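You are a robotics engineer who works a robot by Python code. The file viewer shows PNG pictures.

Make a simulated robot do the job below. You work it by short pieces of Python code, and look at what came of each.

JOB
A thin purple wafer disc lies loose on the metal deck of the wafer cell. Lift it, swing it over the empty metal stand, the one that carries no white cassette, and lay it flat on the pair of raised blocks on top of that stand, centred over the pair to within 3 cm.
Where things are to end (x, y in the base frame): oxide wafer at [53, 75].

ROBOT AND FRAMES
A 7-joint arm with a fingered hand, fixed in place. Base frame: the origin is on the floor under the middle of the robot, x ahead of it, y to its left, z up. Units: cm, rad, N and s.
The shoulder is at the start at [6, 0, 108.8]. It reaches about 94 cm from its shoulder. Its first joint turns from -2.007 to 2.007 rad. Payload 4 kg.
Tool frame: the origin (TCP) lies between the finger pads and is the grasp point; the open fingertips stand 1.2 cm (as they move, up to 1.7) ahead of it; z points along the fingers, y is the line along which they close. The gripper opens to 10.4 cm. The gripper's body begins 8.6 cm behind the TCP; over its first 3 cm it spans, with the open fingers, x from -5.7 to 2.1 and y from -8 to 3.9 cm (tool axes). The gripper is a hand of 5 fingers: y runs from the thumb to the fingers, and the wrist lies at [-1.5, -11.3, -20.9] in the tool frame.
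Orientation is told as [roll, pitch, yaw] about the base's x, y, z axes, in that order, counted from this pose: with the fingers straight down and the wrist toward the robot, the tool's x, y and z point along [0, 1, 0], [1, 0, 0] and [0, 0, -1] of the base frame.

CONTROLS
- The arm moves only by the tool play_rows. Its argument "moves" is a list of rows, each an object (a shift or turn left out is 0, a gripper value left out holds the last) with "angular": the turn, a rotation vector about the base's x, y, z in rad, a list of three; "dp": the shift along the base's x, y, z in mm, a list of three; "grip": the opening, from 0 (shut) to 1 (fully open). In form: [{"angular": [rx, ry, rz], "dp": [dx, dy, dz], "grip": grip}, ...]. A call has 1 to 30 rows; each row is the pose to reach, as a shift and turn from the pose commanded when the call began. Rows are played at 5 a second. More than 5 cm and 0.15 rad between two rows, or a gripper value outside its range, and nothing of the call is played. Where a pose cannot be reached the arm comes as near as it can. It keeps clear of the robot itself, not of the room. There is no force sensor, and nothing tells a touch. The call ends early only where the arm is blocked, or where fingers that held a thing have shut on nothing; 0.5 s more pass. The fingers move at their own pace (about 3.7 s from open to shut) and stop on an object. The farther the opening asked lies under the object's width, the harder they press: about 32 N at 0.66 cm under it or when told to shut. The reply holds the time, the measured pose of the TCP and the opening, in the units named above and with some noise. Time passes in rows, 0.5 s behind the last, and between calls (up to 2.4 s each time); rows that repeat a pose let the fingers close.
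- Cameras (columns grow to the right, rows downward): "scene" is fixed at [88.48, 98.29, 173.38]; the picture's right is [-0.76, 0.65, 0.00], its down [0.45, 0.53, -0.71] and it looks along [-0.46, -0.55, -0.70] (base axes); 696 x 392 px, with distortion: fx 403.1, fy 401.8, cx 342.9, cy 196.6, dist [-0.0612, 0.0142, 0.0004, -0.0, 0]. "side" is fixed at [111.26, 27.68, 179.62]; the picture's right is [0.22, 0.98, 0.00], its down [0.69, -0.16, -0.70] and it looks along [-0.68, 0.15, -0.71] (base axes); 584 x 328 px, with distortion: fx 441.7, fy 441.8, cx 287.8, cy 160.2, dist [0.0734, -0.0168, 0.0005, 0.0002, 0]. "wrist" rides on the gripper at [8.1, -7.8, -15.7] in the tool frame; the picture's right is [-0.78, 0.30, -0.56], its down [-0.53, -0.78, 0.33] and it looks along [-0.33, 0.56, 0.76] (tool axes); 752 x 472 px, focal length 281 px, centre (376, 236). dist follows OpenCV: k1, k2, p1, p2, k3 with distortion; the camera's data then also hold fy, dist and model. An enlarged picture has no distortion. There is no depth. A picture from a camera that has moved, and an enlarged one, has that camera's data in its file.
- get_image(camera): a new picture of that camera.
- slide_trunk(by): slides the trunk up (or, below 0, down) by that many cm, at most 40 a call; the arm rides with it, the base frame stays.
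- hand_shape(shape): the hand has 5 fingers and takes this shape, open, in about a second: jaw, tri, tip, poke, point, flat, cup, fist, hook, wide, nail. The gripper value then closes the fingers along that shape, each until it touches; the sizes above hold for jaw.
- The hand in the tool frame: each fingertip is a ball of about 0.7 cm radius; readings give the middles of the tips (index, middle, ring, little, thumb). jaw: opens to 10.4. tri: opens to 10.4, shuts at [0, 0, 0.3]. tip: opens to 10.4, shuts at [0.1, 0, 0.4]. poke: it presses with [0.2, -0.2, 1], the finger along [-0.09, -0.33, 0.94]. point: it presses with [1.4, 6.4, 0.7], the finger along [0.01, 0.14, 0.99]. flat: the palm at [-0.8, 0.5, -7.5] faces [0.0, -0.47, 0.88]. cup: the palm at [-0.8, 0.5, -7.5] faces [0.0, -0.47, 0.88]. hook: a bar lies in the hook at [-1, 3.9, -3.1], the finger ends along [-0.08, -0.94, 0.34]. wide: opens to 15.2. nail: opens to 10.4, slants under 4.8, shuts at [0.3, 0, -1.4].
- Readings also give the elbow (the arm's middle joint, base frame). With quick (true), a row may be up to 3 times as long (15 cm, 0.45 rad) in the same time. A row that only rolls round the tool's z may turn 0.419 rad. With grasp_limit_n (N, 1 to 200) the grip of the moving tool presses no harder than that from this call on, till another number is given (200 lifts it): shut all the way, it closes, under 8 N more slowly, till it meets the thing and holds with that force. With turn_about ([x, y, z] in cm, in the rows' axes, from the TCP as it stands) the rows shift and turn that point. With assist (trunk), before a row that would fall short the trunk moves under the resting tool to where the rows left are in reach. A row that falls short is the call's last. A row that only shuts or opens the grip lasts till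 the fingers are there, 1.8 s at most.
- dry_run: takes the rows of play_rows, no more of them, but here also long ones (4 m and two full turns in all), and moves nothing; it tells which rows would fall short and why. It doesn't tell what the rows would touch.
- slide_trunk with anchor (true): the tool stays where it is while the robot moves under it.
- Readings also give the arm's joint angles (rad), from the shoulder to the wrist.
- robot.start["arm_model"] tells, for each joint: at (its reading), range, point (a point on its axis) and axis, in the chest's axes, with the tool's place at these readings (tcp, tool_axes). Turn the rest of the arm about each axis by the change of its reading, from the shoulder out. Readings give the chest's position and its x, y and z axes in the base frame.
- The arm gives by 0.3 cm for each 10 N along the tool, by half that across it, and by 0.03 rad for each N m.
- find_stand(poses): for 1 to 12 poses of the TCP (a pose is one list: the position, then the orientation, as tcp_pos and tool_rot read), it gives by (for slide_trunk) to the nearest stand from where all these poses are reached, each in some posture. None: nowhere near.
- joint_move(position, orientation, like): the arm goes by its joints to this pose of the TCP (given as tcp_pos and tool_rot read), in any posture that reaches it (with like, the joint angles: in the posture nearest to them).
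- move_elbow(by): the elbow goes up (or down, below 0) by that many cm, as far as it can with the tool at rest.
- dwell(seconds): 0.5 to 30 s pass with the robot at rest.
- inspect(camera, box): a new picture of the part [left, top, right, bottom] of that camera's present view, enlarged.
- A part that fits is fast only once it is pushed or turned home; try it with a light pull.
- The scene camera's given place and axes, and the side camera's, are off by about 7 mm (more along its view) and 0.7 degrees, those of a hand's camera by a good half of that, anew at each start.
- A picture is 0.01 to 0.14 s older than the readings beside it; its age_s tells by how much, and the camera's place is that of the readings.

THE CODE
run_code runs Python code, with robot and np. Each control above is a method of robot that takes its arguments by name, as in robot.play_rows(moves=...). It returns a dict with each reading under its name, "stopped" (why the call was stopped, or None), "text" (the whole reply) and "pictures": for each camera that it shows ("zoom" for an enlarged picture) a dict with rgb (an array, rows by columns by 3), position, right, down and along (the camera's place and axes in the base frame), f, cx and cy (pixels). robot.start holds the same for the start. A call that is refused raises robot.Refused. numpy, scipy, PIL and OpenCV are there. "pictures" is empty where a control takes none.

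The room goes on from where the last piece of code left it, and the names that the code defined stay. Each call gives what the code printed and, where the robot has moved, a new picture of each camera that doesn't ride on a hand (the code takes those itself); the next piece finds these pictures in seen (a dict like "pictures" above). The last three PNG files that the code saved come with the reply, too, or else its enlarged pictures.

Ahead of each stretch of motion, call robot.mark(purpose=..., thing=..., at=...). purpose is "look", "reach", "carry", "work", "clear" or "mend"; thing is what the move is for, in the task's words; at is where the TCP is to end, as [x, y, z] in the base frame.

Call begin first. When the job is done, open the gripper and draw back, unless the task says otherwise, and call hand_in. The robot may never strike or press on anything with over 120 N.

Request:
begin()

```text
The code runs in /workdir/runs/start0.
time_s: 0.0
tcp_pos: [10.31, 31.63, 125.79]
tool_rot: [-0.002, 0.001, 0.0]
finger_gap: 10.37
shape: jaw
fingertips: [[0.58, 5.79, 0.28], [-1.18, 5.86, 0.45], [-2.75, 5.98, -0.05], [-4.22, 5.73, -1.87], [-0.03, -5.95, 0.21]]
joint angles: [-1.34, -0.126, 0.401, 1.593, -0.597, 1.749, 1.655]
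elbow: [5.19, -4.26, 143.31]
trunk travel left (down, up): [-66.8, 32.2]
chest position: [-0.09, 0.25, 108.69]
chest axes: [[1.0, -0.0002, 0.0001], [0.0002, 1.0, -0.0012], [-0.0001, 0.0012, 1.0]]
at 0 s; pictures: scene, side
```

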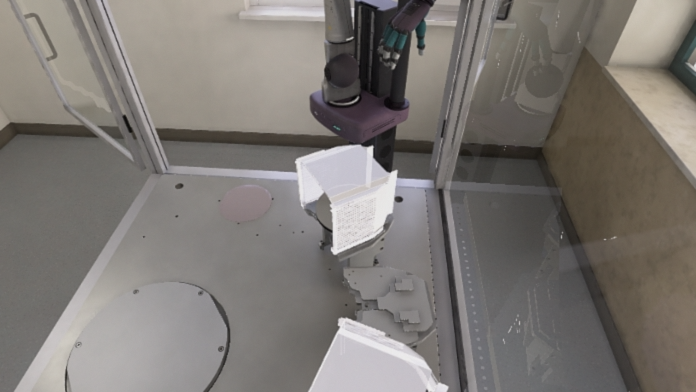

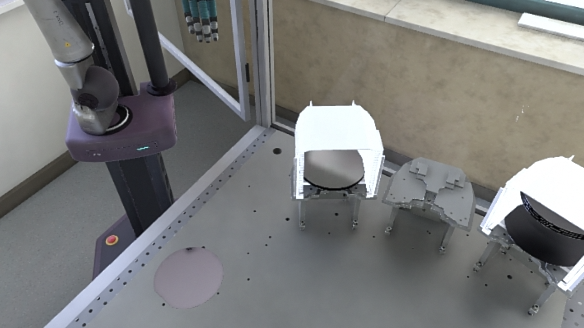

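```python
import json
print({k:v for k,v in robot.start.items() if k not in('pictures',)})
from PIL import Image
def save(p,name,s=1):
    im=Image.fromarray(np.asarray(p['rgb']).astype(np.uint8))
    if s!=1: im=im.resize((int(im.width*s),int(im.height*s)),Image.LANCZOS)
    im.save(name)
for c in ['scene','side','wrist']:
    r=robot.get_image(camera=c)
    p=r['pictures'][c]
    print(c,{k:v for k,v in p.items() if k!='rgb'})
    save(p,c+'.png',2)
    globals()['P_'+c]=p
```

```text
{'stopped': None, 'text': 'time_s: 0.0\ntcp_pos: [10.31, 31.63, 125.79]\ntool_rot: [-0.002, 0.001, 0.0]\nfinger_gap: 10.37\nshape: jaw\nfingertips: [[0.58, 5.79, 0.28], [-1.18, 5.86, 0.45], [-2.75, 5.98, -0.05], [-4.22, 5.73, -1.87], [-0.03, -5.95, 0.21]]\njoint angles: [-1.34, -0.126, 0.401, 1.593, -0.597, 1.749, 1.655]\nelbow: [5.19, -4.26, 143.31]\ntrunk travel left (down, up): [-66.8, 32.2]\nchest position: [-0.09, 0.25, 108.69]\nchest axes: [[1.0, -0.0002, 0.0001], [0.0002, 1.0, -0.0012], [-0.0001, 0.0012, 1.0]]', 'time_s': 0.0, 'tcp_pos': [10.31, 31.63, 125.79], 'tool_rot': [-0.002, 0.001, 0.0], 'finger_gap': 10.37, 'shape': 'jaw', 'fingertips': [[0.58, 5.79, 0.28], [-1.18, 5.86, 0.45], [-2.75, 5.98, -0.05], [-4.22, 5.73, -1.87], [-0.03, -5.95, 0.21]], 'joint angles': [-1.34, -0.126, 0.401, 1.593, -0.597, 1.749, 1.655], 'elbow': [5.19, -4.26, 143.31], 'trunk travel left (down, up)': [-66.8, 32.2], 'chest position': [-0.09, 0.25, 108.69], 'chest axes': [[1.0, -0.0002, 0.0001], [0.0002, 1.0, -0.0012], [-0.0001, 0.0012, 1.0]], 'arm_model': {'at': [-1.34076, -0.12584, 0.40212, 1.59401, -0.59708, 1.74934, 1.65405], 'range': [[-1.95477, 1.95477], [-0.31416, 2.70526], [-2.56563, 2.56563], [0.03491, 2.6529], [-2.86234, 2.86234], [-2.00713, 2.00713], [-3.00197, 3.00197]], 'point': [[6.01, -0.12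, -9.99], [6.01, -0.13, 0.01], [5.71, -1.43, 10.43], [5.01, -4.45, 34.73], [3.09, 6.53, 35.78], [-1.01, 29.87, 38.01], [3.2, 29.88, 32.42]], 'axis': [[-0.0001, 0.0012, -1.0], [-0.9736, 0.2281, 0.0004], [-0.0285, -0.1234, 0.9919], [-0.9845, -0.1681, -0.0492], [-0.1721, 0.9806, 0.0937], [-0.7959, -0.0824, -0.5997], [0.6017, 0.0008, -0.7987]], 'slides': [False, False, False, False, False, False, False], 'tcp': [10.34, 31.39, 17.08], 'tool_axes': [[0.0001, 1.0, 0.0011], [1.0, -0.0001, -0.0001], [-0.0001, 0.0011, -1.0]]}}
scene {'position': array([ 88.48,  98.29, 173.38]), 'right': array([-0.7641,  0.6451,  0.    ]), 'down': array([ 0.4515,  0.5348, -0.7142]), 'along': array([-0.4608, -0.5457, -0.6999]), 'f': 403.1, 'cx': 342.9, 'cy': 196.6, 'fy': 401.8, 'dist': array([-0.0612,  0.0142,  0.0004, -0.    ,  0.    ]), 'model': 'radial', 'age_s': 0.112}
side {'position': array([111.26,  27.68, 179.62]), 'right': array([0.2203, 0.9754, 0.    ]), 'down': array([ 0.6947, -0.1569, -0.702 ]), 'along': array([-0.6847,  0.1547, -0.7122]), 'f': 441.7, 'cx': 287.8, 'cy': 160.2, 'fy': 441.8, 'dist': array([ 0.0734, -0.0168,  0.0005,  0.0002,  0.    ]), 'model': 'radial', 'age_s': 0.09}
wrist {'position': array([  2.55,  39.8 , 141.53]), 'right': array([ 0.2962, -0.7752,  0.5579]), 'down': array([-0.7764, -0.5357, -0.332 ]), 'along': array([ 0.5563, -0.3349, -0.7605]), 'f': 281.4, 'cx': 376.0, 'cy': 236.0, 'age_s': 0.09}
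at 0 s; pictures: scene.png, side.png, wrist.png
```

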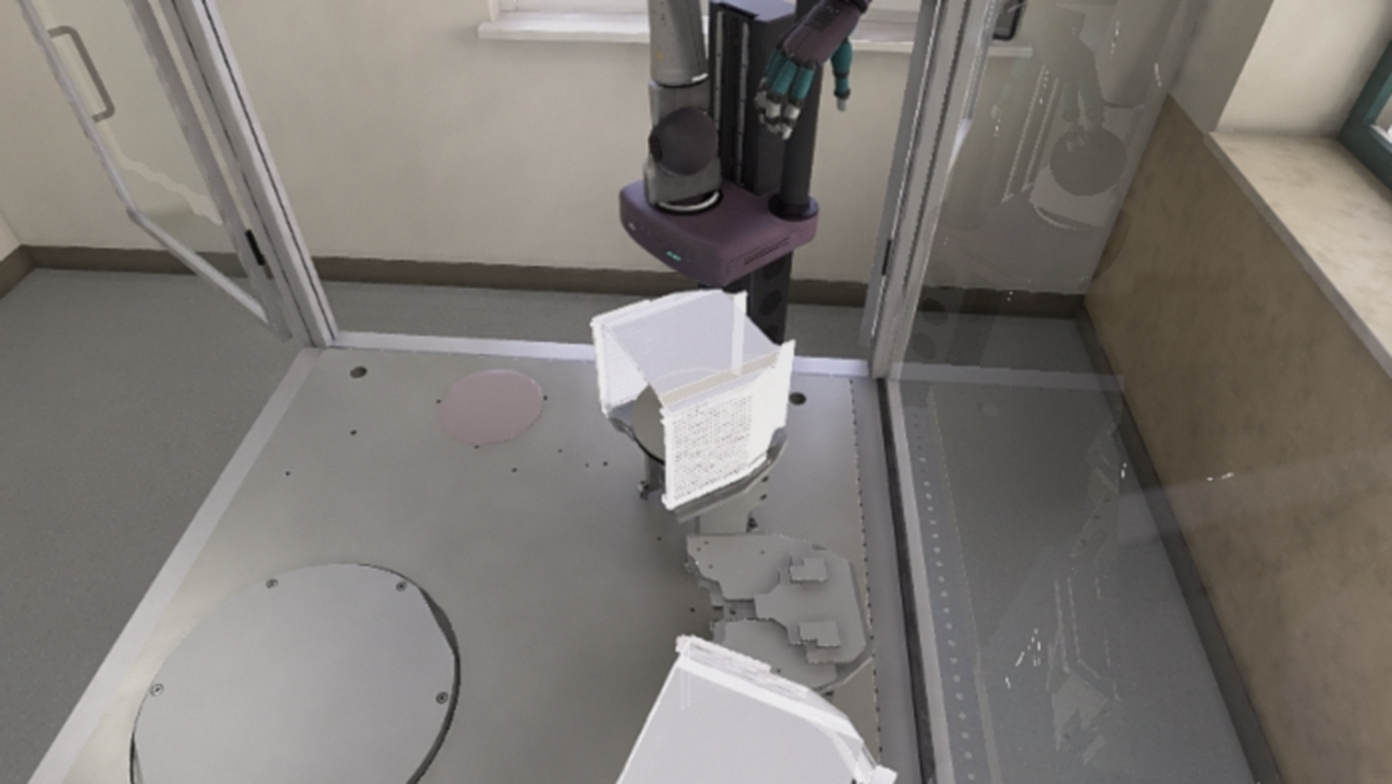

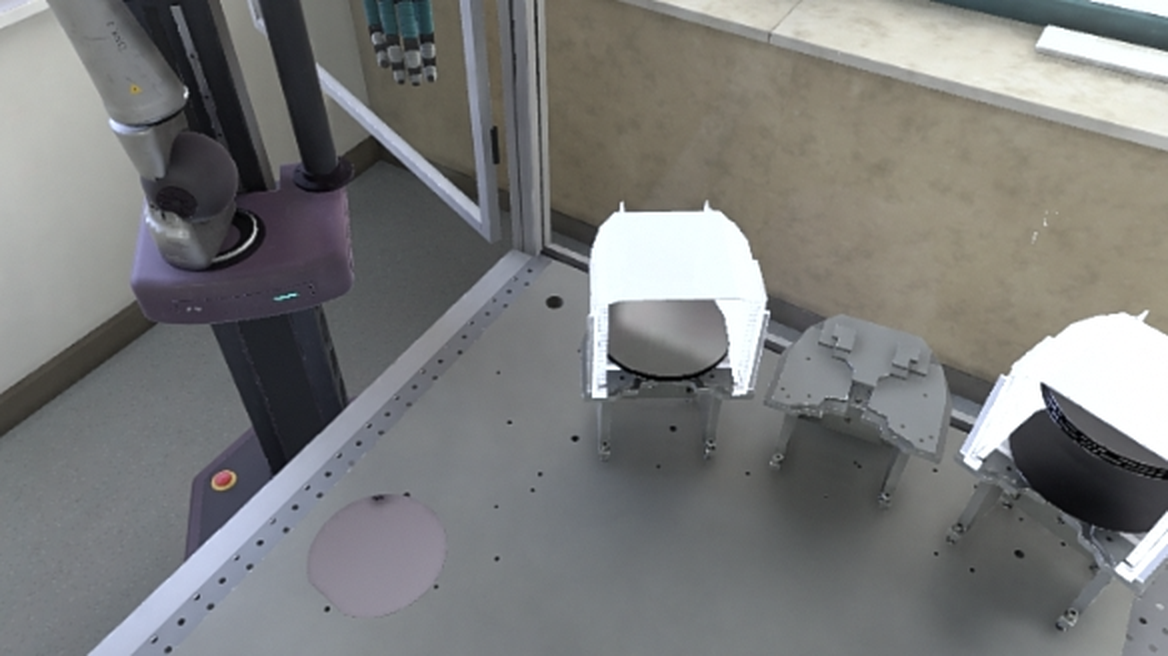

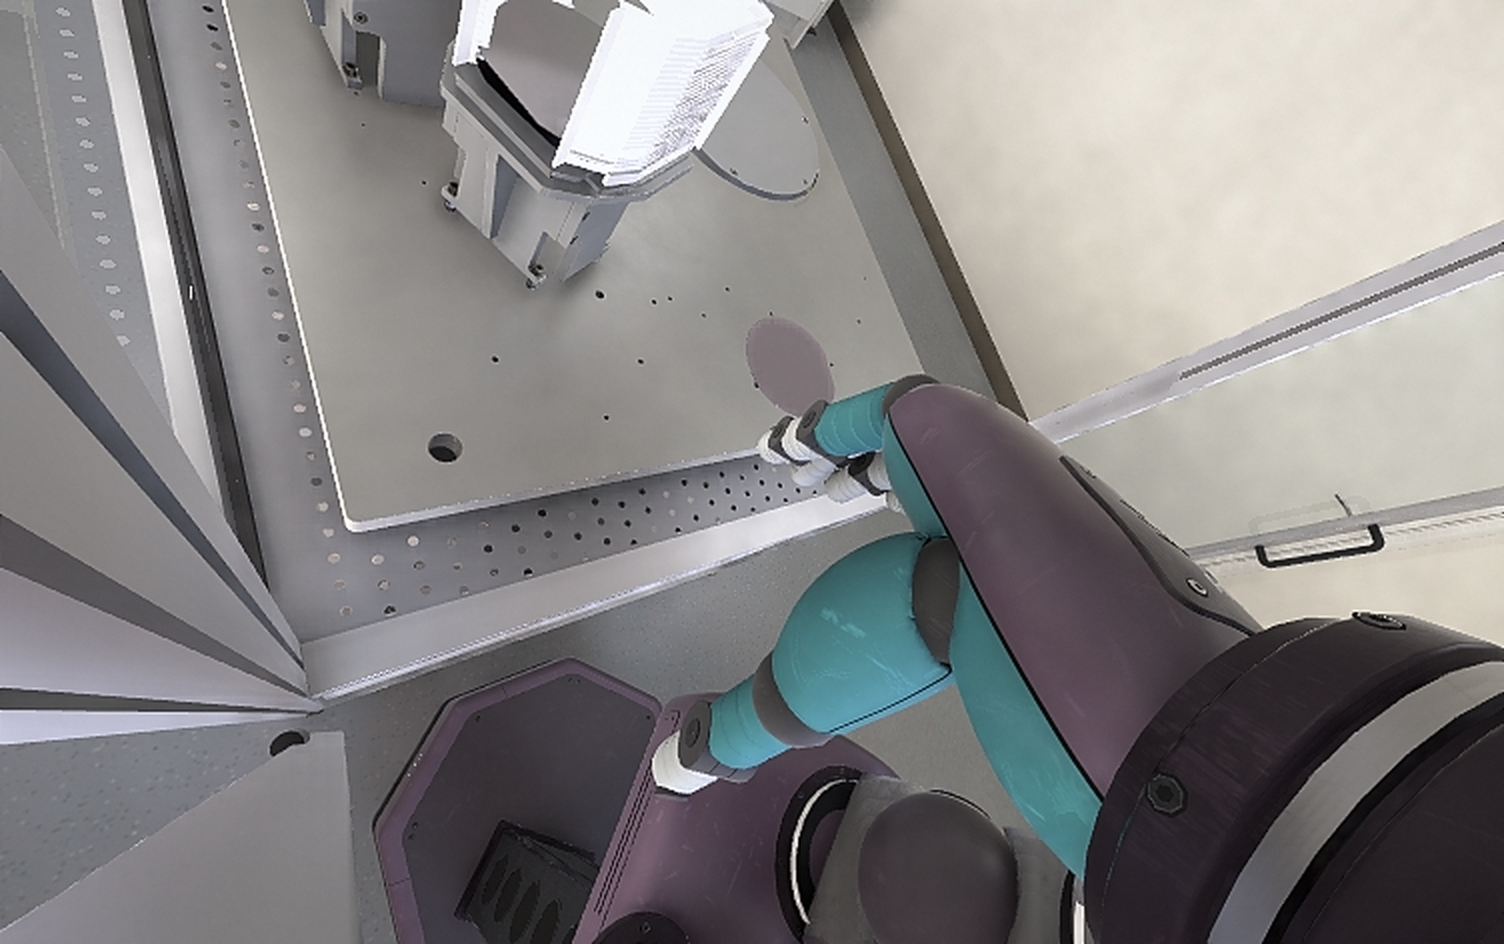

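```python
Z={}
def zoom(name,cam,box):
    r=robot.inspect(camera=cam,box=box)
    p=r['pictures']['zoom']; Z[name]=p
    print(name,p['rgb'].shape,{k:v for k,v in p.items() if k!='rgb'})
    save(p,name+'.png'); return p
zoom('w_scene','scene',[200,165,295,240])
zoom('w_side','side',[135,230,245,325])
zoom('w_wrist','wrist',[340,140,460,240]);
```

```text
w_scene (390, 696, 3) {'position': array([ 88.48,  98.29, 173.38]), 'right': array([-0.7641,  0.6451,  0.    ]), 'down': array([ 0.4515,  0.5348, -0.7142]), 'along': array([-0.4608, -0.5457, -0.6999]), 'f': 2070.0, 'cx': 840.8, 'cy': 164.1, 'age_s': 0.112}
w_side (327, 584, 3) {'position': array([111.26,  27.68, 179.62]), 'right': array([0.2203, 0.9754, 0.    ]), 'down': array([ 0.6947, -0.1569, -0.702 ]), 'along': array([-0.6847,  0.1547, -0.7122]), 'f': 1539.2, 'cx': 629.3, 'cy': -240.8, 'age_s': 0.09}
w_wrist (472, 752, 3) {'position': array([  2.55,  39.8 , 141.53]), 'right': array([ 0.2962, -0.7752,  0.5579]), 'down': array([-0.7764, -0.5357, -0.332 ]), 'along': array([ 0.5563, -0.3349, -0.7605]), 'f': 1328.1, 'cx': 262.7, 'cy': 453.1, 'age_s': 0.09}
at 0 s; pictures: w_scene.png, w_side.png, w_wrist.png
```

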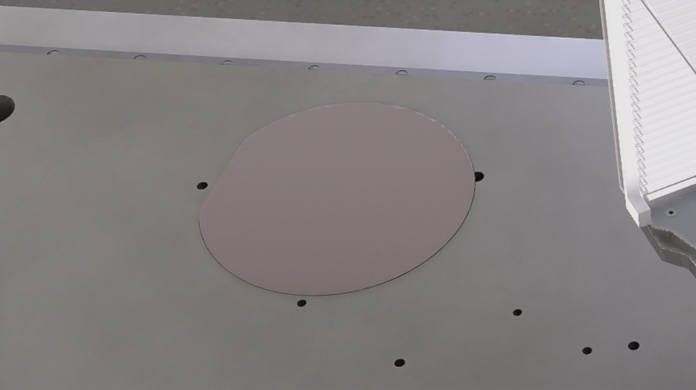

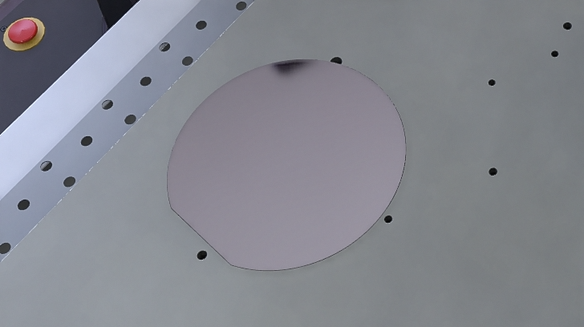

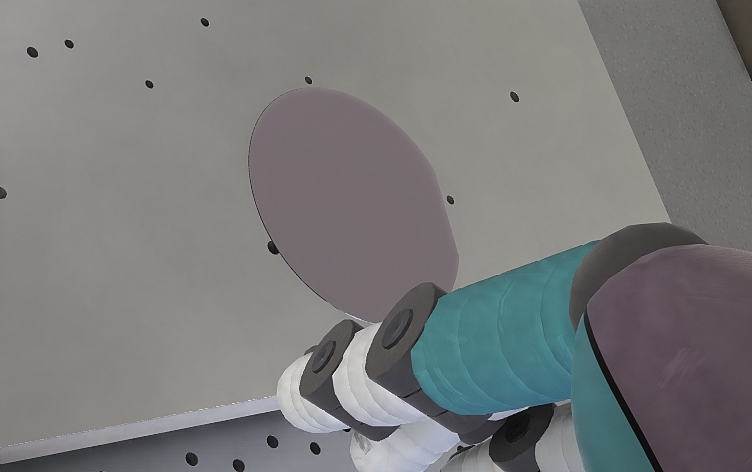

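```python
import cv2
def ray(p,u,v):
    if 'dist' in p:
        K=np.array([[p['f'],0,p['cx']],[0,p.get('fy',p['f']),p['cy']],[0,0,1]])
        x,y=cv2.undistortPoints(np.array([[[u,v]]],float),K,np.array(p['dist'],float))[0,0]
    else: x,y=(u-p['cx'])/p['f'],(v-p['cy'])/p['f']
    d=np.array(p['right'])*x+np.array(p['down'])*y+np.array(p['along'])
    return np.array(p['position'],float),d/np.linalg.norm(d)
def tri(rs):
    A=np.zeros((3,3));b=np.zeros(3)
    for o,d in rs:
        M=np.eye(3)-np.outer(d,d);A+=M;b+=M@o
    X=np.linalg.solve(A,b)
    return X,[round(float(np.linalg.norm(np.cross(X-o,d))),2) for o,d in rs]
def onz(p,u,v,z):
    o,d=ray(p,u,v);return o+d*(z-o[2])/d[2]
def proj(p,X):
    X=np.atleast_2d(np.array(X,float))-p['position']
    x=X@p['right'];y=X@p['down'];z=X@p['along'];x=x/z;y=y/z
    if 'dist' in p:
        k1,k2,p1,p2,k3=p['dist'];r2=x*x+y*y;s=1+k1*r2+k2*r2**2+k3*r2**3
        x,y=x*s+2*p1*x*y+p2*(r2+2*x*x),y*s+p1*(r2+2*y*y)+2*p2*x*y
    return np.c_[p['f']*x+p['cx'],p.get('fy',p['f'])*y+p['cy']]
H={'w_scene':[(202,185),(301.5,302.5),(479,176.5),(399.5,362.5),(517.5,312.5),(587,350.5),(633.5,345.5)],
'w_side':[(202,255),(388,218.5),(336,60.5),(493,171.5),(491.5,82.5),(554.5,54),(567,26)],
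'w_wrist':[(450.5,200),(308,80),(272,247),(204.5,22),(149.5,84),(69,44),(32,52)]}
np.set_printoptions(precision=2,suppress=True)
for i in range(7):
    rs=[ray(Z[k],*H[k][i]) for k in H]
    print(i,tri(rs),tri(rs[:2]),tri(rs[1:]),tri(rs[::2]))
zoom('s_scene','scene',[330,245,450,355])
zoom('s_side','side',[370,145,490,260])
zoom('c_side','side',[280,90,400,240]);
```

```text
0 (array([62.66, 12.24, 91.57]), [0.42, 0.38, 0.13]) (array([62.5 , 12.11, 91.23]), [0.38, 0.38]) (array([62.48, 12.2 , 91.88]), [0.1, 0.1]) (array([62.91, 12.22, 91.34]), [0.2, 0.2])
1 (array([62.8 , 23.61, 91.58]), [0.46, 0.44, 0.13]) (array([62.61, 23.47, 91.19]), [0.42, 0.42]) (array([62.58, 23.53, 91.93]), [0.13, 0.13]) (array([63.1 , 23.66, 91.35]), [0.19, 0.19])
2 (array([50.46, 21.58, 91.54]), [0.45, 0.46, 0.16]) (array([50.09, 21.32, 90.98]), [0.39, 0.39]) (array([50.34, 21.49, 91.9 ]), [0.2, 0.2]) (array([50.68, 21.7 , 91.35]), [0.21, 0.21])
3 (array([61.02, 30.48, 91.56]), [0.47, 0.45, 0.15]) (array([60.8 , 30.36, 91.12]), [0.42, 0.42]) (array([60.8 , 30.37, 91.92]), [0.13, 0.13]) (array([61.32, 30.56, 91.33]), [0.2, 0.2])
4 (array([54.47, 31.47, 91.53]), [0.48, 0.46, 0.17]) (array([54.15, 31.31, 90.99]), [0.41, 0.41]) (array([54.3 , 31.34, 91.92]), [0.15, 0.15]) (array([54.74, 31.58, 91.32]), [0.22, 0.22])
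5 (array([53.18, 35.98, 91.51]), [0.47, 0.46, 0.17]) (array([52.85, 35.84, 90.96]), [0.41, 0.41]) (array([53.01, 35.84, 91.9 ]), [0.15, 0.15]) (array([53.46, 36.12, 91.3 ]), [0.21, 0.21])
6 (array([51.14, 37.26, 91.51]), [0.47, 0.48, 0.18]) (array([50.78, 37.11, 90.93]), [0.41, 0.41]) (array([50.98, 37.11, 91.91]), [0.17, 0.17]) (array([51.42, 37.42, 91.31]), [0.2, 0.2])
s_scene (390, 696, 3) {'position': array([ 88.48,  98.29, 173.38]), 'right': array([-0.76,  0.65,  0.  ]), 'down': array([ 0.45,  0.53, -0.71]), 'along': array([-0.46, -0.55, -0.7 ]), 'f': 1397.3, 'cx': 182.4, 'cy': -168.6, 'age_s': 0.112}
s_side (327, 584, 3) {'position': array([111.26,  27.68, 179.62]), 'right': array([0.22, 0.98, 0.  ]), 'down': array([ 0.69, -0.16, -0.7 ]), 'along': array([-0.68,  0.15, -0.71]), 'f': 1265.4, 'cx': -110.6, 'cy': 43.3, 'age_s': 0.09}
c_side (327, 584, 3) {'position': array([111.26,  27.68, 179.62]), 'right': array([0.22, 0.98, 0.  ]), 'down': array([ 0.69, -0.16, -0.7 ]), 'along': array([-0.68,  0.15, -0.71]), 'f': 966.0, 'cx': 178.4, 'cy': 153.1, 'age_s': 0.09}
at 0 s; pictures: s_scene.png, s_side.png, c_side.png
```

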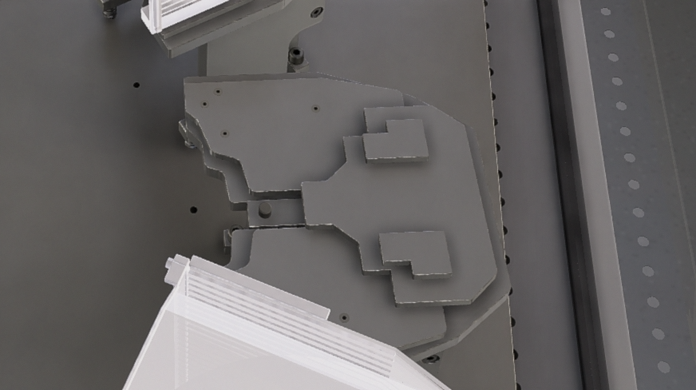

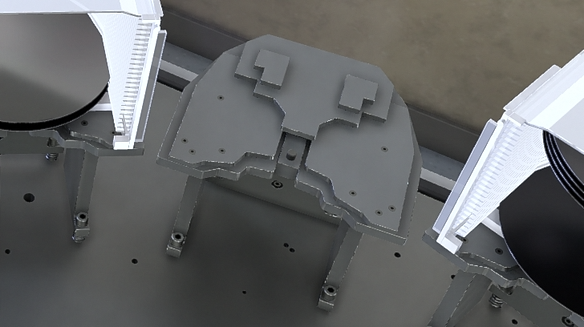

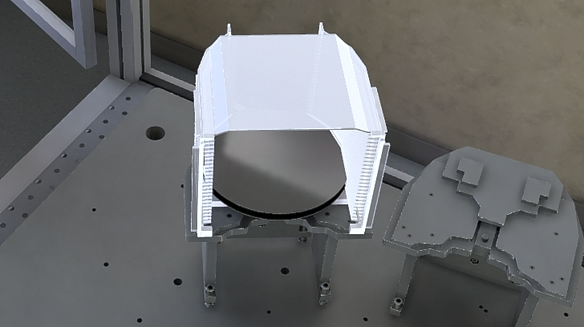

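```python
from scipy.optimize import least_squares
def outline(p,excl=None):
    im=np.asarray(p['rgb']).astype(float)
    m=cv2.GaussianBlur(im[...,0]-im[...,1],(0,0),0.8)
    return m
def contour(p,thr,seed):
    m=(outline(p)>thr).astype(np.uint8)
    n,l=cv2.connectedComponents(m)
    m=(l==l[seed[1],seed[0]]).astype(np.uint8)
    c=max(cv2.findContours(m,cv2.RETR_EXTERNAL,cv2.CHAIN_APPROX_NONE)[0],key=len)[:,0]
    return c
for k,seed in [('w_scene',(340,200)),('w_side',(290,170))]:
    m=outline(Z[k]); a=m[seed[1],seed[0]]; b=m[300,450]
    c=contour(Z[k],(a+b)/2,seed)
    P=np.array([onz(Z[k],u,v,91.55) for u,v in c])
    r=least_squares(lambda q:np.hypot(P[:,0]-q[0],P[:,1]-q[1])-q[2],[57,18,7],loss='cauchy',f_scale=0.04)
    d=np.hypot(P[:,0]-r.x[0],P[:,1]-r.x[1]);ang=np.degrees(np.arctan2(P[:,1]-r.x[1],P[:,0]-r.x[0]))
    print(k,a,b,r.x)
    print([(t,round(float(np.median(d[abs(ang-t)<2.5])),2)) for t in range(-175,180,10)])
for uv in [(171,208),(232,265)]: print(onz(Z['w_side'],*uv,91.55))
print('edge side',[onz(Z['w_side'],*uv,91.5) for uv in [(0,262),(255,0)]])
print('edge scene',[onz(Z['w_scene'],*uv,91.5) for uv in [(0,52),(605,86)]])
print('edge wrist',[onz(P_wrist,u/2,v/2,91.5) for u,v in [(350,520),(755,449),(222,0)]])
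zoom('e1','wrist',[150,200,330,370])
zoom('e2','wrist',[300,200,460,300])
zoom('e3','scene',[225,195,280,226]);
```

```text
w_scene 11.44297148545702 2.7561047559114926 [57.55 18.24  7.52]
[(-175, 7.53), (-165, 7.52), (-155, 7.53), (-145, 7.51), (-135, 7.51), (-125, 7.51), (-115, 7.49), (-105, 7.5), (-95, 7.51), (-85, 7.54), (-75, 7.47), (-65, 7.11), (-55, 6.98), (-45, 7.05), (-35, 7.35), (-25, 7.53), (-15, 7.54), (-5, 7.56), (5, 7.57), (15, 7.56), (25, 7.54), (35, 7.52), (45, 7.5), (55, 7.5), (65, 7.49), (75, 7.5), (85, 7.51), (95, 7.51), (105, 7.51), (115, 7.52), (125, 7.53), (135, 7.55), (145, 7.54), (155, 7.54), (165, 7.54), (175, 7.55)]
w_side 4.738336474861121 -4.822264900618705 [56.77 17.55  7.52]
[(-175, 7.51), (-165, 7.53), (-155, 7.54), (-145, 7.53), (-135, 7.53), (-125, 7.52), (-115, 7.53), (-105, 7.5), (-95, 7.52), (-85, 7.53), (-75, 7.48), (-65, 7.11), (-55, 6.95), (-45, 7.01), (-35, 7.31), (-25, 7.52), (-15, 7.54), (-5, 7.51), (5, 7.53), (15, 7.52), (25, 7.52), (35, 7.54), (45, 7.54), (55, 7.5), (65, 7.52), (75, 7.52), (85, 7.51), (95, 7.51), (105, 7.5), (115, 7.52), (125, 7.52), (135, 7.52), (145, 7.53), (155, 7.53), (165, 7.52), (175, 7.5)]
[58.65 10.25 91.55]
[63.32 13.8  91.55]
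edge side [array([59.99,  0.04, 91.5 ]), array([43.77, 16.21, 91.5 ])]
edge scene [array([66.82, -5.32, 91.5 ]), array([40.93, 20.5 , 91.5 ])]
edge wrist [array([14.29, 47.1 , 91.5 ]), array([42.2 , 18.47, 91.5 ]), array([48.66, 81.73, 91.5 ])]
e1 (472, 752, 3) {'position': array([  2.55,  39.8 , 141.53]), 'right': array([ 0.3 , -0.78,  0.56]), 'down': array([-0.78, -0.54, -0.33]), 'along': array([ 0.56, -0.33, -0.76]), 'f': 781.2, 'cx': 753.6, 'cy': 100.0, 'age_s': 0.09}
e2 (472, 752, 3) {'position': array([  2.55,  39.8 , 141.53]), 'right': array([ 0.3 , -0.78,  0.56]), 'down': array([-0.78, -0.54, -0.33]), 'along': array([ 0.56, -0.33, -0.76]), 'f': 1322.5, 'cx': 357.2, 'cy': 170.2, 'age_s': 0.09}
e3 (390, 696, 3) {'position': array([ 88.48,  98.29, 173.38]), 'right': array([-0.76,  0.65,  0.  ]), 'down': array([ 0.45,  0.53, -0.71]), 'along': array([-0.46, -0.55, -0.7 ]), 'f': 5018.9, 'cx': 1478.0, 'cy': 20.2, 'age_s': 0.112}
at 0 s; pictures: e1.png, e2.png, e3.png
```

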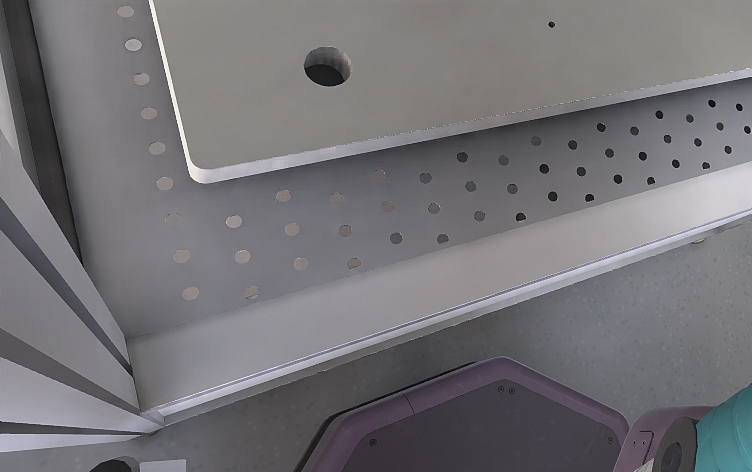

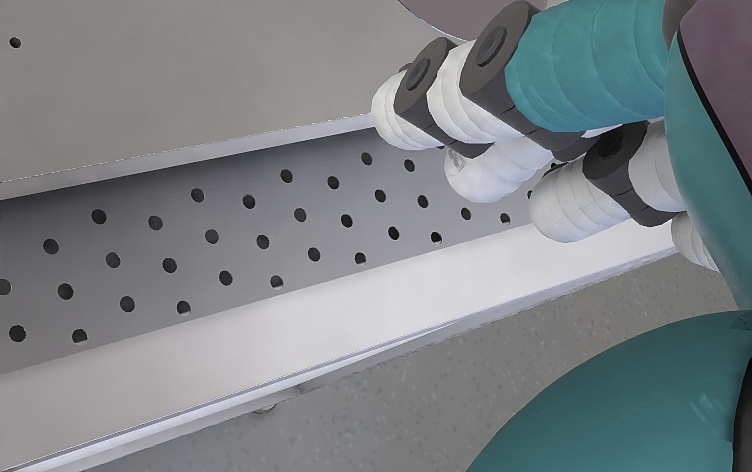

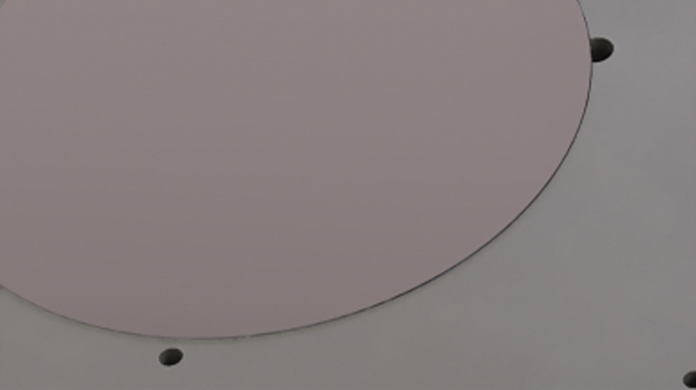

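```python
def zoom(name,cam,box,s=2):
    r=robot.inspect(camera=cam,box=box)
    p=r['pictures']['zoom']; Z[name]=p
    save(p,name+'.png',s); return p
zoom('b_scene','scene',[340,262,445,340])
zoom('b_side','side',[380,153,480,233])
zoom('c_scene','scene',[285,138,410,268]);
```

```text
at 0 s; pictures: b_scene.png, b_side.png, c_scene.png
```

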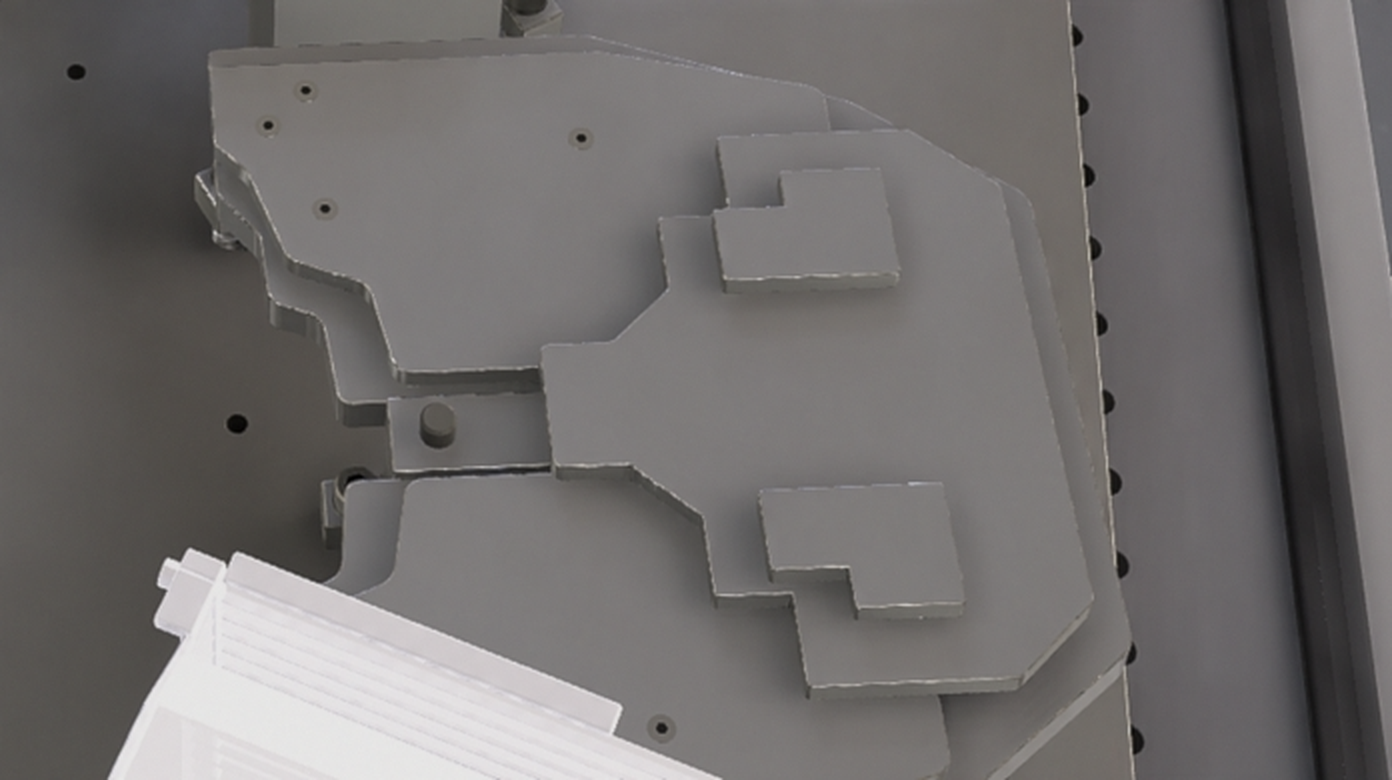

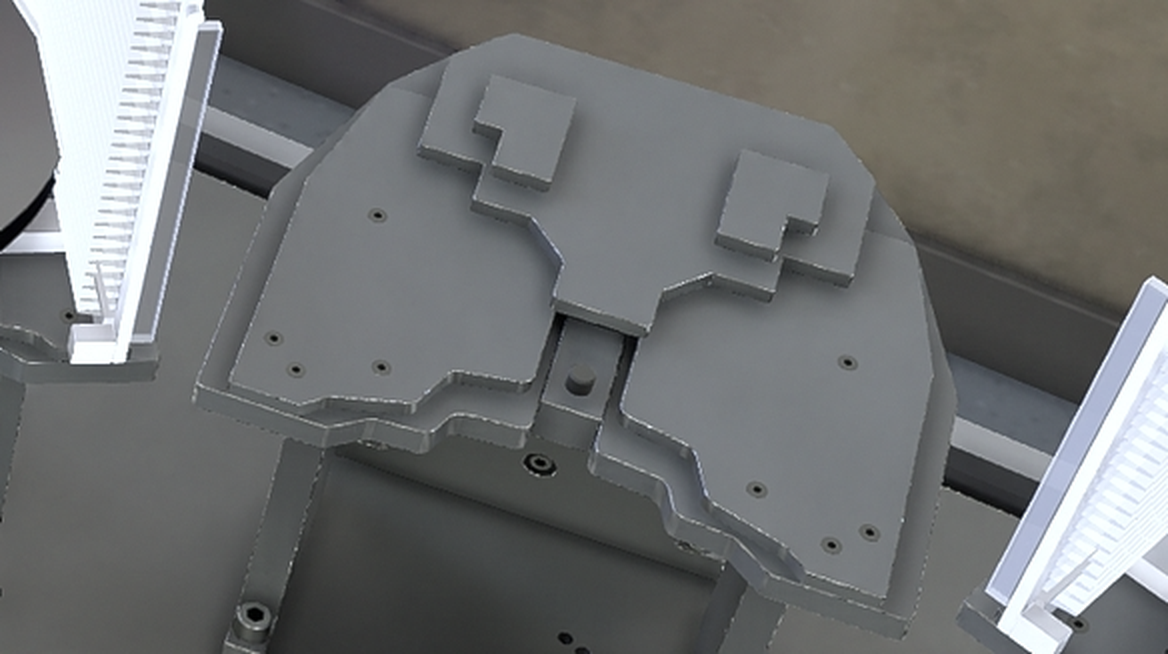

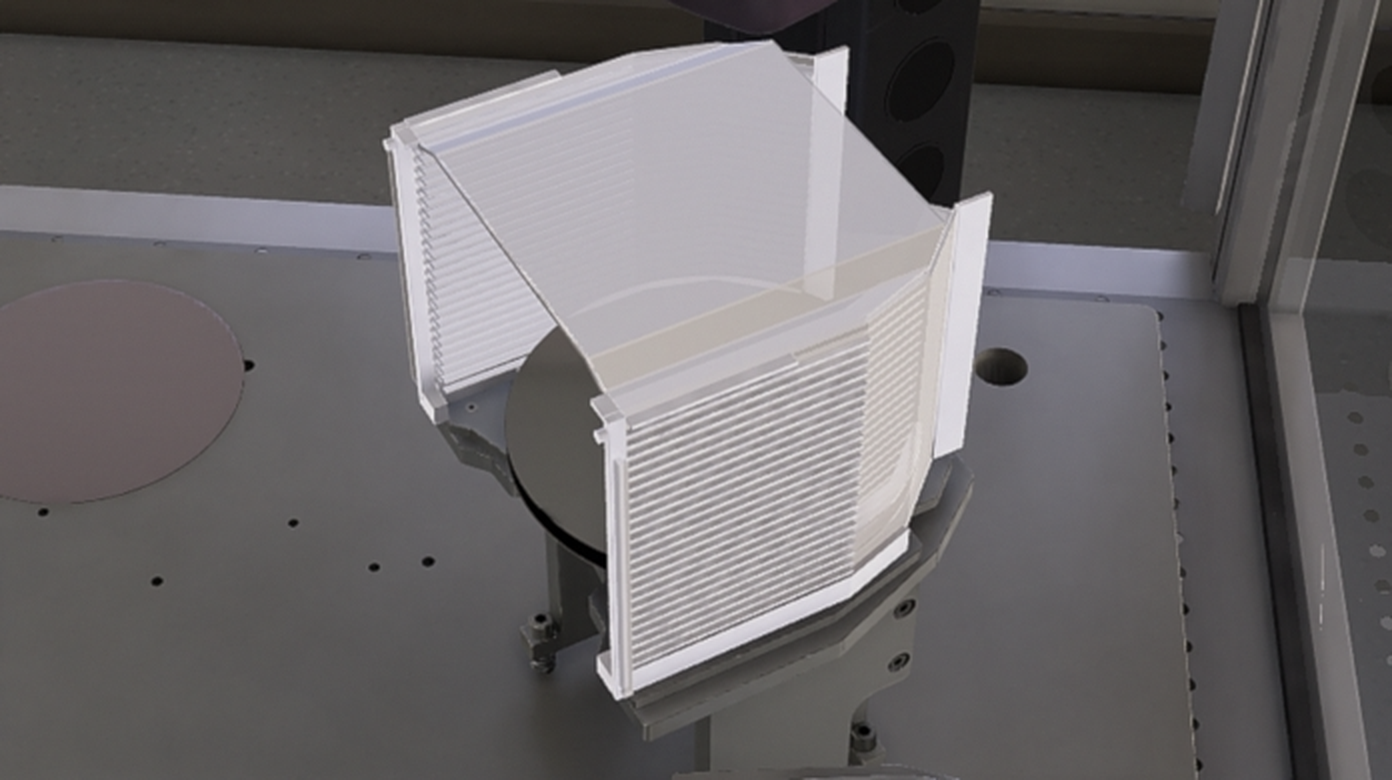

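```python
zoom('c_side','side',[285,95,395,205])
zoom('c_wrist','wrist',[190,0,420,150])
zoom('c2_side','side',[465,145,584,325]);
```

```text
at 0 s; pictures: c_side.png, c_wrist.png, c2_side.png
```

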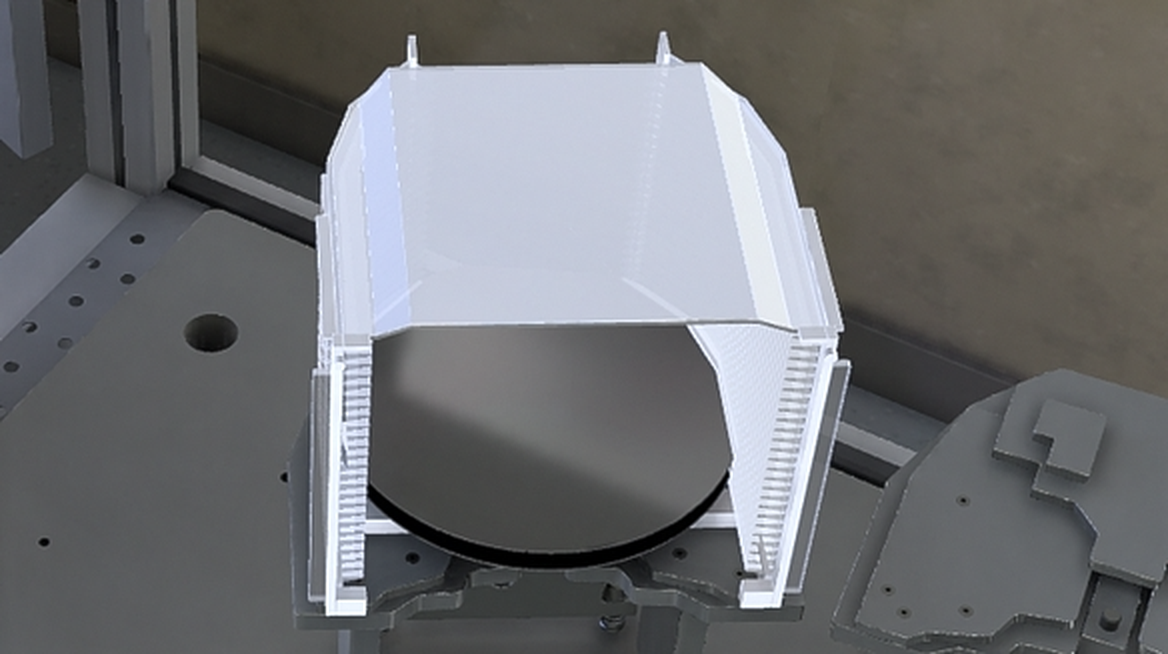

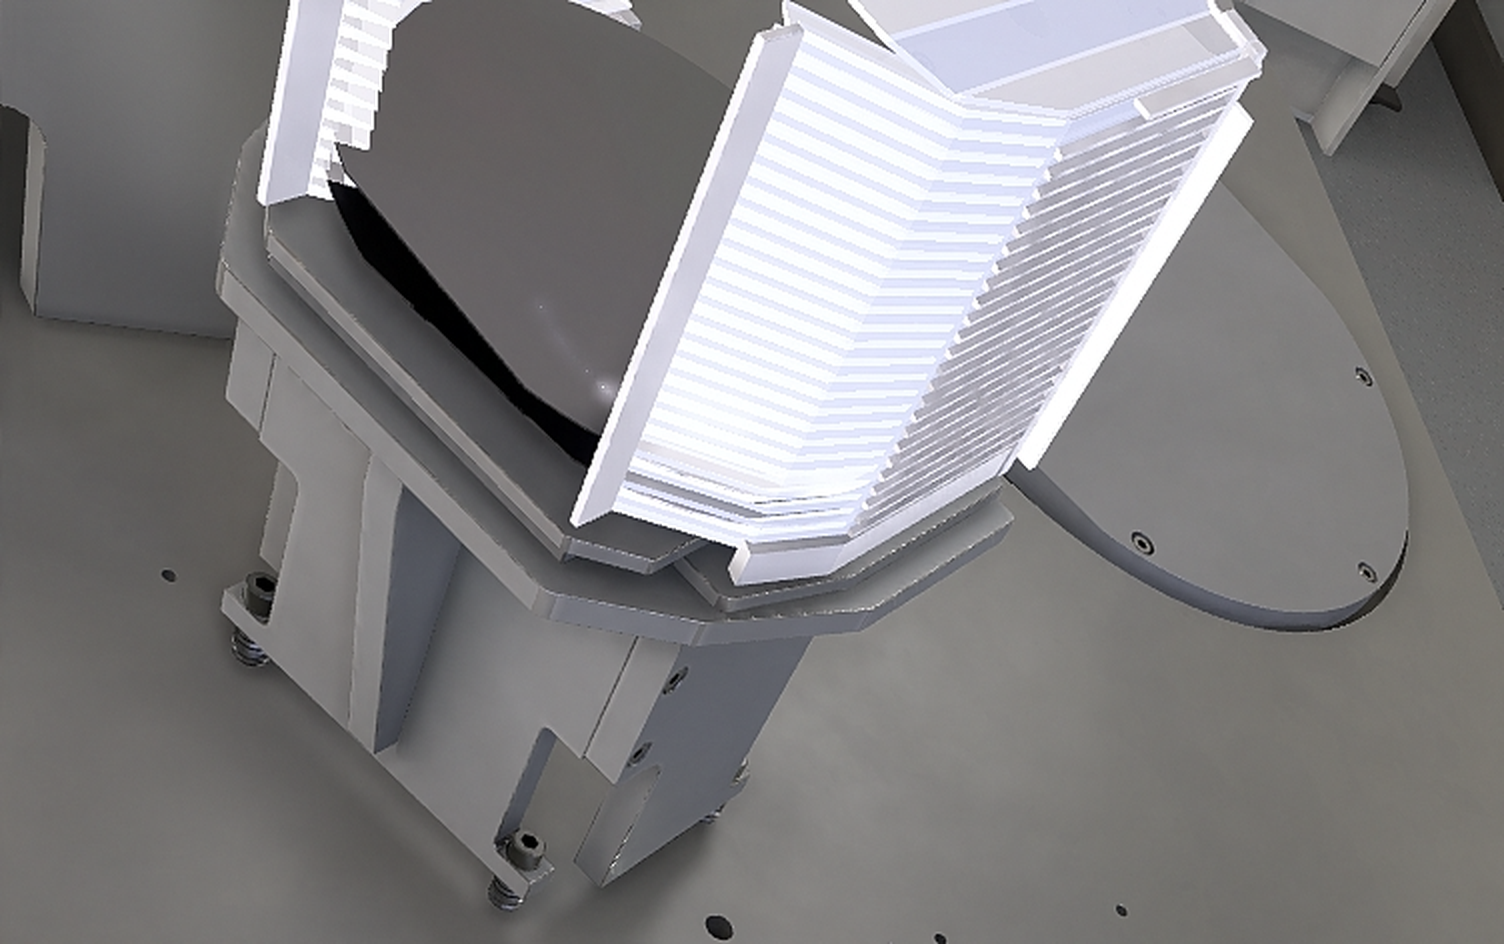

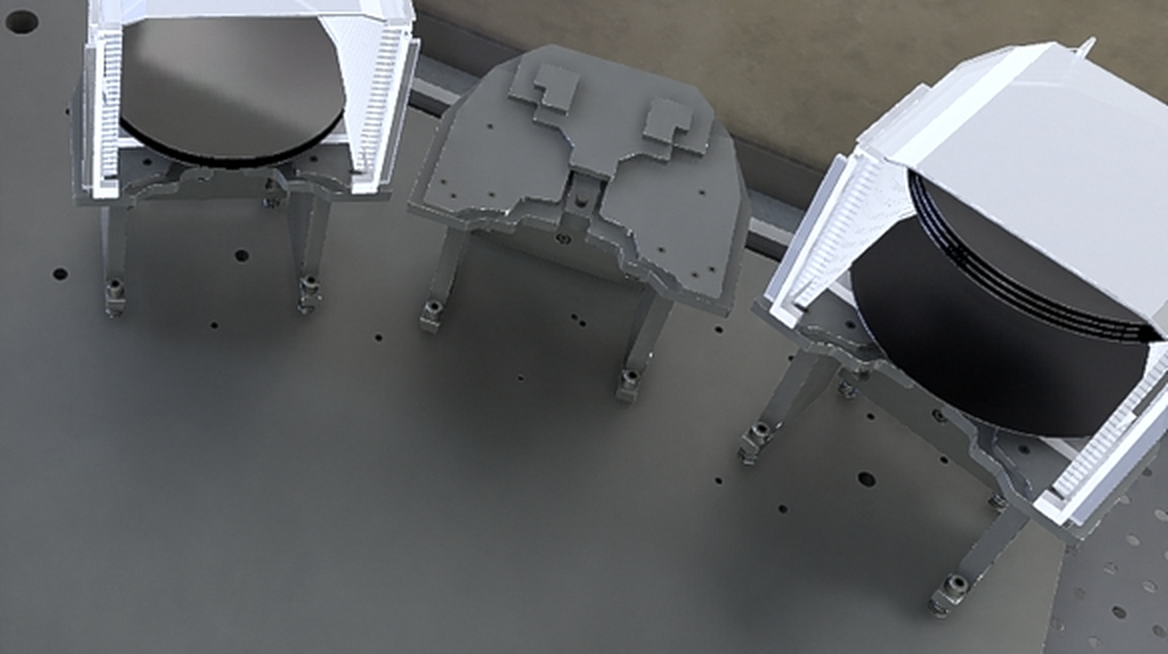

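```python
from scipy.spatial.transform import Rotation as Rot
h=lambda U,V:((U+.5)/2-.5,(V+.5)/2-.5)
obs={}
for i in range(7): obs['h%d'%i]=[(k,H[k][i]) for k in H]
S={'scr1':((305,90),(273,338)),'scr2':((267,125),(296,370)),'scr3':((325,208),(381,367)),'scr4':((581,138),(377,215)),'scr5':((661,728),(847,362)),
'blk1bo':((881,168),(491,74)),'blk1bi':((899,272),(576,97)),'blk1fi':((724,279),(549,181)),'blk1fn':((714,210),(493,163)),'blk1no':((780,171),(474,121)),
'blk2bi':((942,482),(742,148)),'blk2fi':((759,490),(716,234)),'blk2bo':((963,603),(829,173)),'blk2no':((856,607),(818,223)),'blk2fn':((771,570),(777,251)),
'mid1':((542,347),(553,297)),'mid2':((553,465),(649,326)),'mid3':((717,138),(419,146)),'mid4':((808,687),(853,277)),'mid5':((1000,182),(514,33)),'mid6':((1092,599),(832,127)),'mid7':((1022,678),(875,182)),'mid8':((907,129),(452,55))}
for k,(a,b) in S.items(): obs[k]=[('b_scene',h(*a)),('b_side',h(*b))]
C={'cfin1':((848,47),(412,35)),'cfin2':((990,193),(663,32)),'ctb1':((771,41),(390,68)),'ctb2':((931,205),(701,63)),'ctf1':((432,150),(411,324)),'ctf2':((588,357),(757,319)),'hbig':((1001,366),(211,332)),'cc2':((612,420),(838,338)),'cc1':((392,126),(328,338))}
for k,(a,b) in C.items(): obs[k]=[('c_scene',h(*a)),('c_side',h(*b))]
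obs['cfin1'].append(('c_wrist',h(760,33))); obs['hbig'].append(('e1',(327,66)))
obs['hx1']=[('b_scene',h(76,72)),('c2_side',h(378,338))]
cams=['scene','side','wrist']
def camof(k):
    p=Z[k]['position']
    if np.allclose(p,P_scene['position']):return 0
    if np.allclose(p,P_side['position']):return 1
    return 2
def adj(p,q):
    M=np.array([p['right'],p['down'],p['along']]).T
    M2=M@Rot.from_rotvec(q[3:]).as_matrix()
    r=dict(p);r['position']=p['position']+M@q[:3];r['right'],r['down'],r['along']=M2.T
    return r
def bundle(obs,extra=None):
    names=list(obs)
    X0=np.array([tri([ray(Z[k],*uv) for k,uv in obs[n]])[0] for n in names])
    def f(x):
        Q=x[:18].reshape(3,6);X=x[18:].reshape(-1,3);res=[]
        A={k:adj(Z[k],Q[camof(k)]) for k in {k for n in names for k,_ in obs[n]}}
        for n,P in zip(names,X):
            for k,uv in obs[n]: res+=list((proj(A[k],P)[0]-uv)/0.7)
        for i,s in enumerate([1,1,.55]):
            res+=list(Q[i,:3]/(np.array([.4,.4,.7])*s))+list(Q[i,3:]/(0.008*s))
        for pre in ['h','scr','blk','mid']:
            z=np.array([P[2] for n,P in zip(names,X) if n.startswith(pre)]);res+=list((z-z.mean())/0.03)
        if extra: res+=extra(Q,dict(zip(names,X)))
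        return np.array(res)
    r=least_squares(f,np.r_[np.zeros(18),X0.ravel()],loss='soft_l1',f_scale=2,x_scale='jac')
    return r.x[:18].reshape(3,6),dict(zip(names,r.x[18:].reshape(-1,3))),r
Q,X,r=bundle(obs)
np.set_printoptions(precision=3,suppress=True)
print(Q,r.cost)
uv=lambda P:np.array([(P[0]+P[1])/2**.5,(P[1]-P[0])/2**.5,P[2]])
for n in X: print(n,X[n].round(2),uv(X[n]).round(2))
```

```text
[[ 0.223  0.109  0.773  0.004 -0.003  0.002]
 [-0.083  0.079 -0.572 -0.002  0.006  0.002]
 [ 0.023 -0.038 -0.098 -0.    -0.001 -0.   ]] 273.73988376421494
h0 [62.69 12.28 91.64] [ 53.01 -35.65  91.64]
h1 [62.86 23.66 91.65] [ 61.18 -27.72  91.65]
h2 [50.53 21.67 91.64] [ 51.05 -20.41  91.64]
h3 [61.09 30.54 91.64] [ 64.8  -21.6   91.64]
h4 [54.56 31.55 91.63] [ 60.89 -16.27  91.63]
h5 [53.28 36.07 91.62] [ 63.18 -12.17  91.62]
h6 [51.25 37.36 91.63] [62.66 -9.83 91.63]
scr1 [ 56.49  63.38 106.59] [ 84.76   4.87 106.59]
scr2 [ 57.64  63.53 106.59] [ 85.68   4.17 106.59]
scr3 [ 58.04  65.75 106.59] [ 87.53   5.45 106.59]
scr4 [ 53.03  67.82 106.59] [ 85.45  10.46 106.59]
scr5 [ 60.64  77.73 106.59] [ 97.84  12.09 106.59]
blk1bo [ 49.55  72.55 107.54] [ 86.33  16.27 107.54]
blk1bi [ 51.01  74.4  107.56] [ 88.68  16.54 107.56]
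blk1fi [ 53.69  72.34 107.55] [ 89.11  13.19 107.55]
blk1fn [ 52.73  71.13 107.55] [ 87.58  13.01 107.55]
blk1no [ 51.11  71.32 107.54] [ 86.57  14.29 107.54]
blk2bi [ 53.74  77.97 107.56] [ 93.14  17.14 107.56]
blk2fi [ 56.41  75.89 107.54] [ 93.55  13.78 107.54]
blk2bo [ 55.21  79.83 107.56] [ 95.49  17.41 107.56]
blk2no [ 56.75  78.66 107.56] [ 95.75  15.49 107.56]
blk2fn [ 57.39  77.16 107.55] [ 95.14  13.98 107.55]
mid1 [ 57.14  70.95 107.04] [ 90.57   9.77 107.04]
mid2 [ 58.7   72.92 107.06] [ 93.07  10.05 107.06]
mid3 [ 51.22  69.76 107.04] [ 85.55  13.11 107.04]
mid4 [ 58.3   79.01 107.05] [ 97.09  14.65 107.05]
mid5 [ 47.75  74.13 107.06] [ 86.18  18.65 107.06]
mid6 [ 53.16  81.15 107.06] [ 94.97  19.79 107.06]
mid7 [ 55.27  81.34 107.04] [ 96.59  18.44 107.04]
mid8 [ 48.19  72.07 107.05] [ 85.04  16.89 107.05]
cfin1 [ 39.08  49.57 121.13] [ 62.68   7.41 121.13]
cfin2 [ 40.99  58.46 121.17] [ 70.32  12.35 121.17]
ctb1 [ 41.46  48.11 121.72] [ 63.34   4.7  121.72]
ctb2 [ 44.07  58.63 122.33] [ 72.62  10.3  122.33]
ctf1 [ 54.23  45.41 121.84] [ 70.45  -6.24 121.84]
ctf2 [ 56.29  56.3  121.63] [ 79.61   0.   121.63]
hbig [22.85 45.19 91.64] [48.11 15.8  91.64]
cc2 [ 57.32  58.67 121.34] [ 82.01   0.96 121.34]
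cc1 [ 53.99  42.8  121.36] [ 68.44  -7.92 121.36]
hx1 [53.42 51.5  91.65] [74.18 -1.36 91.65]
at 0 s; pictures: none, as the robot has not moved
```

```python
zoom('p_scene','scene',[385,150,490,215])
zoom('p_side','side',[225,100,325,165])
zoom('p_wrist','wrist',[60,215,300,375]);
```

```text
at 0 s; pictures: p_scene.png, p_side.png, p_wrist.png
```

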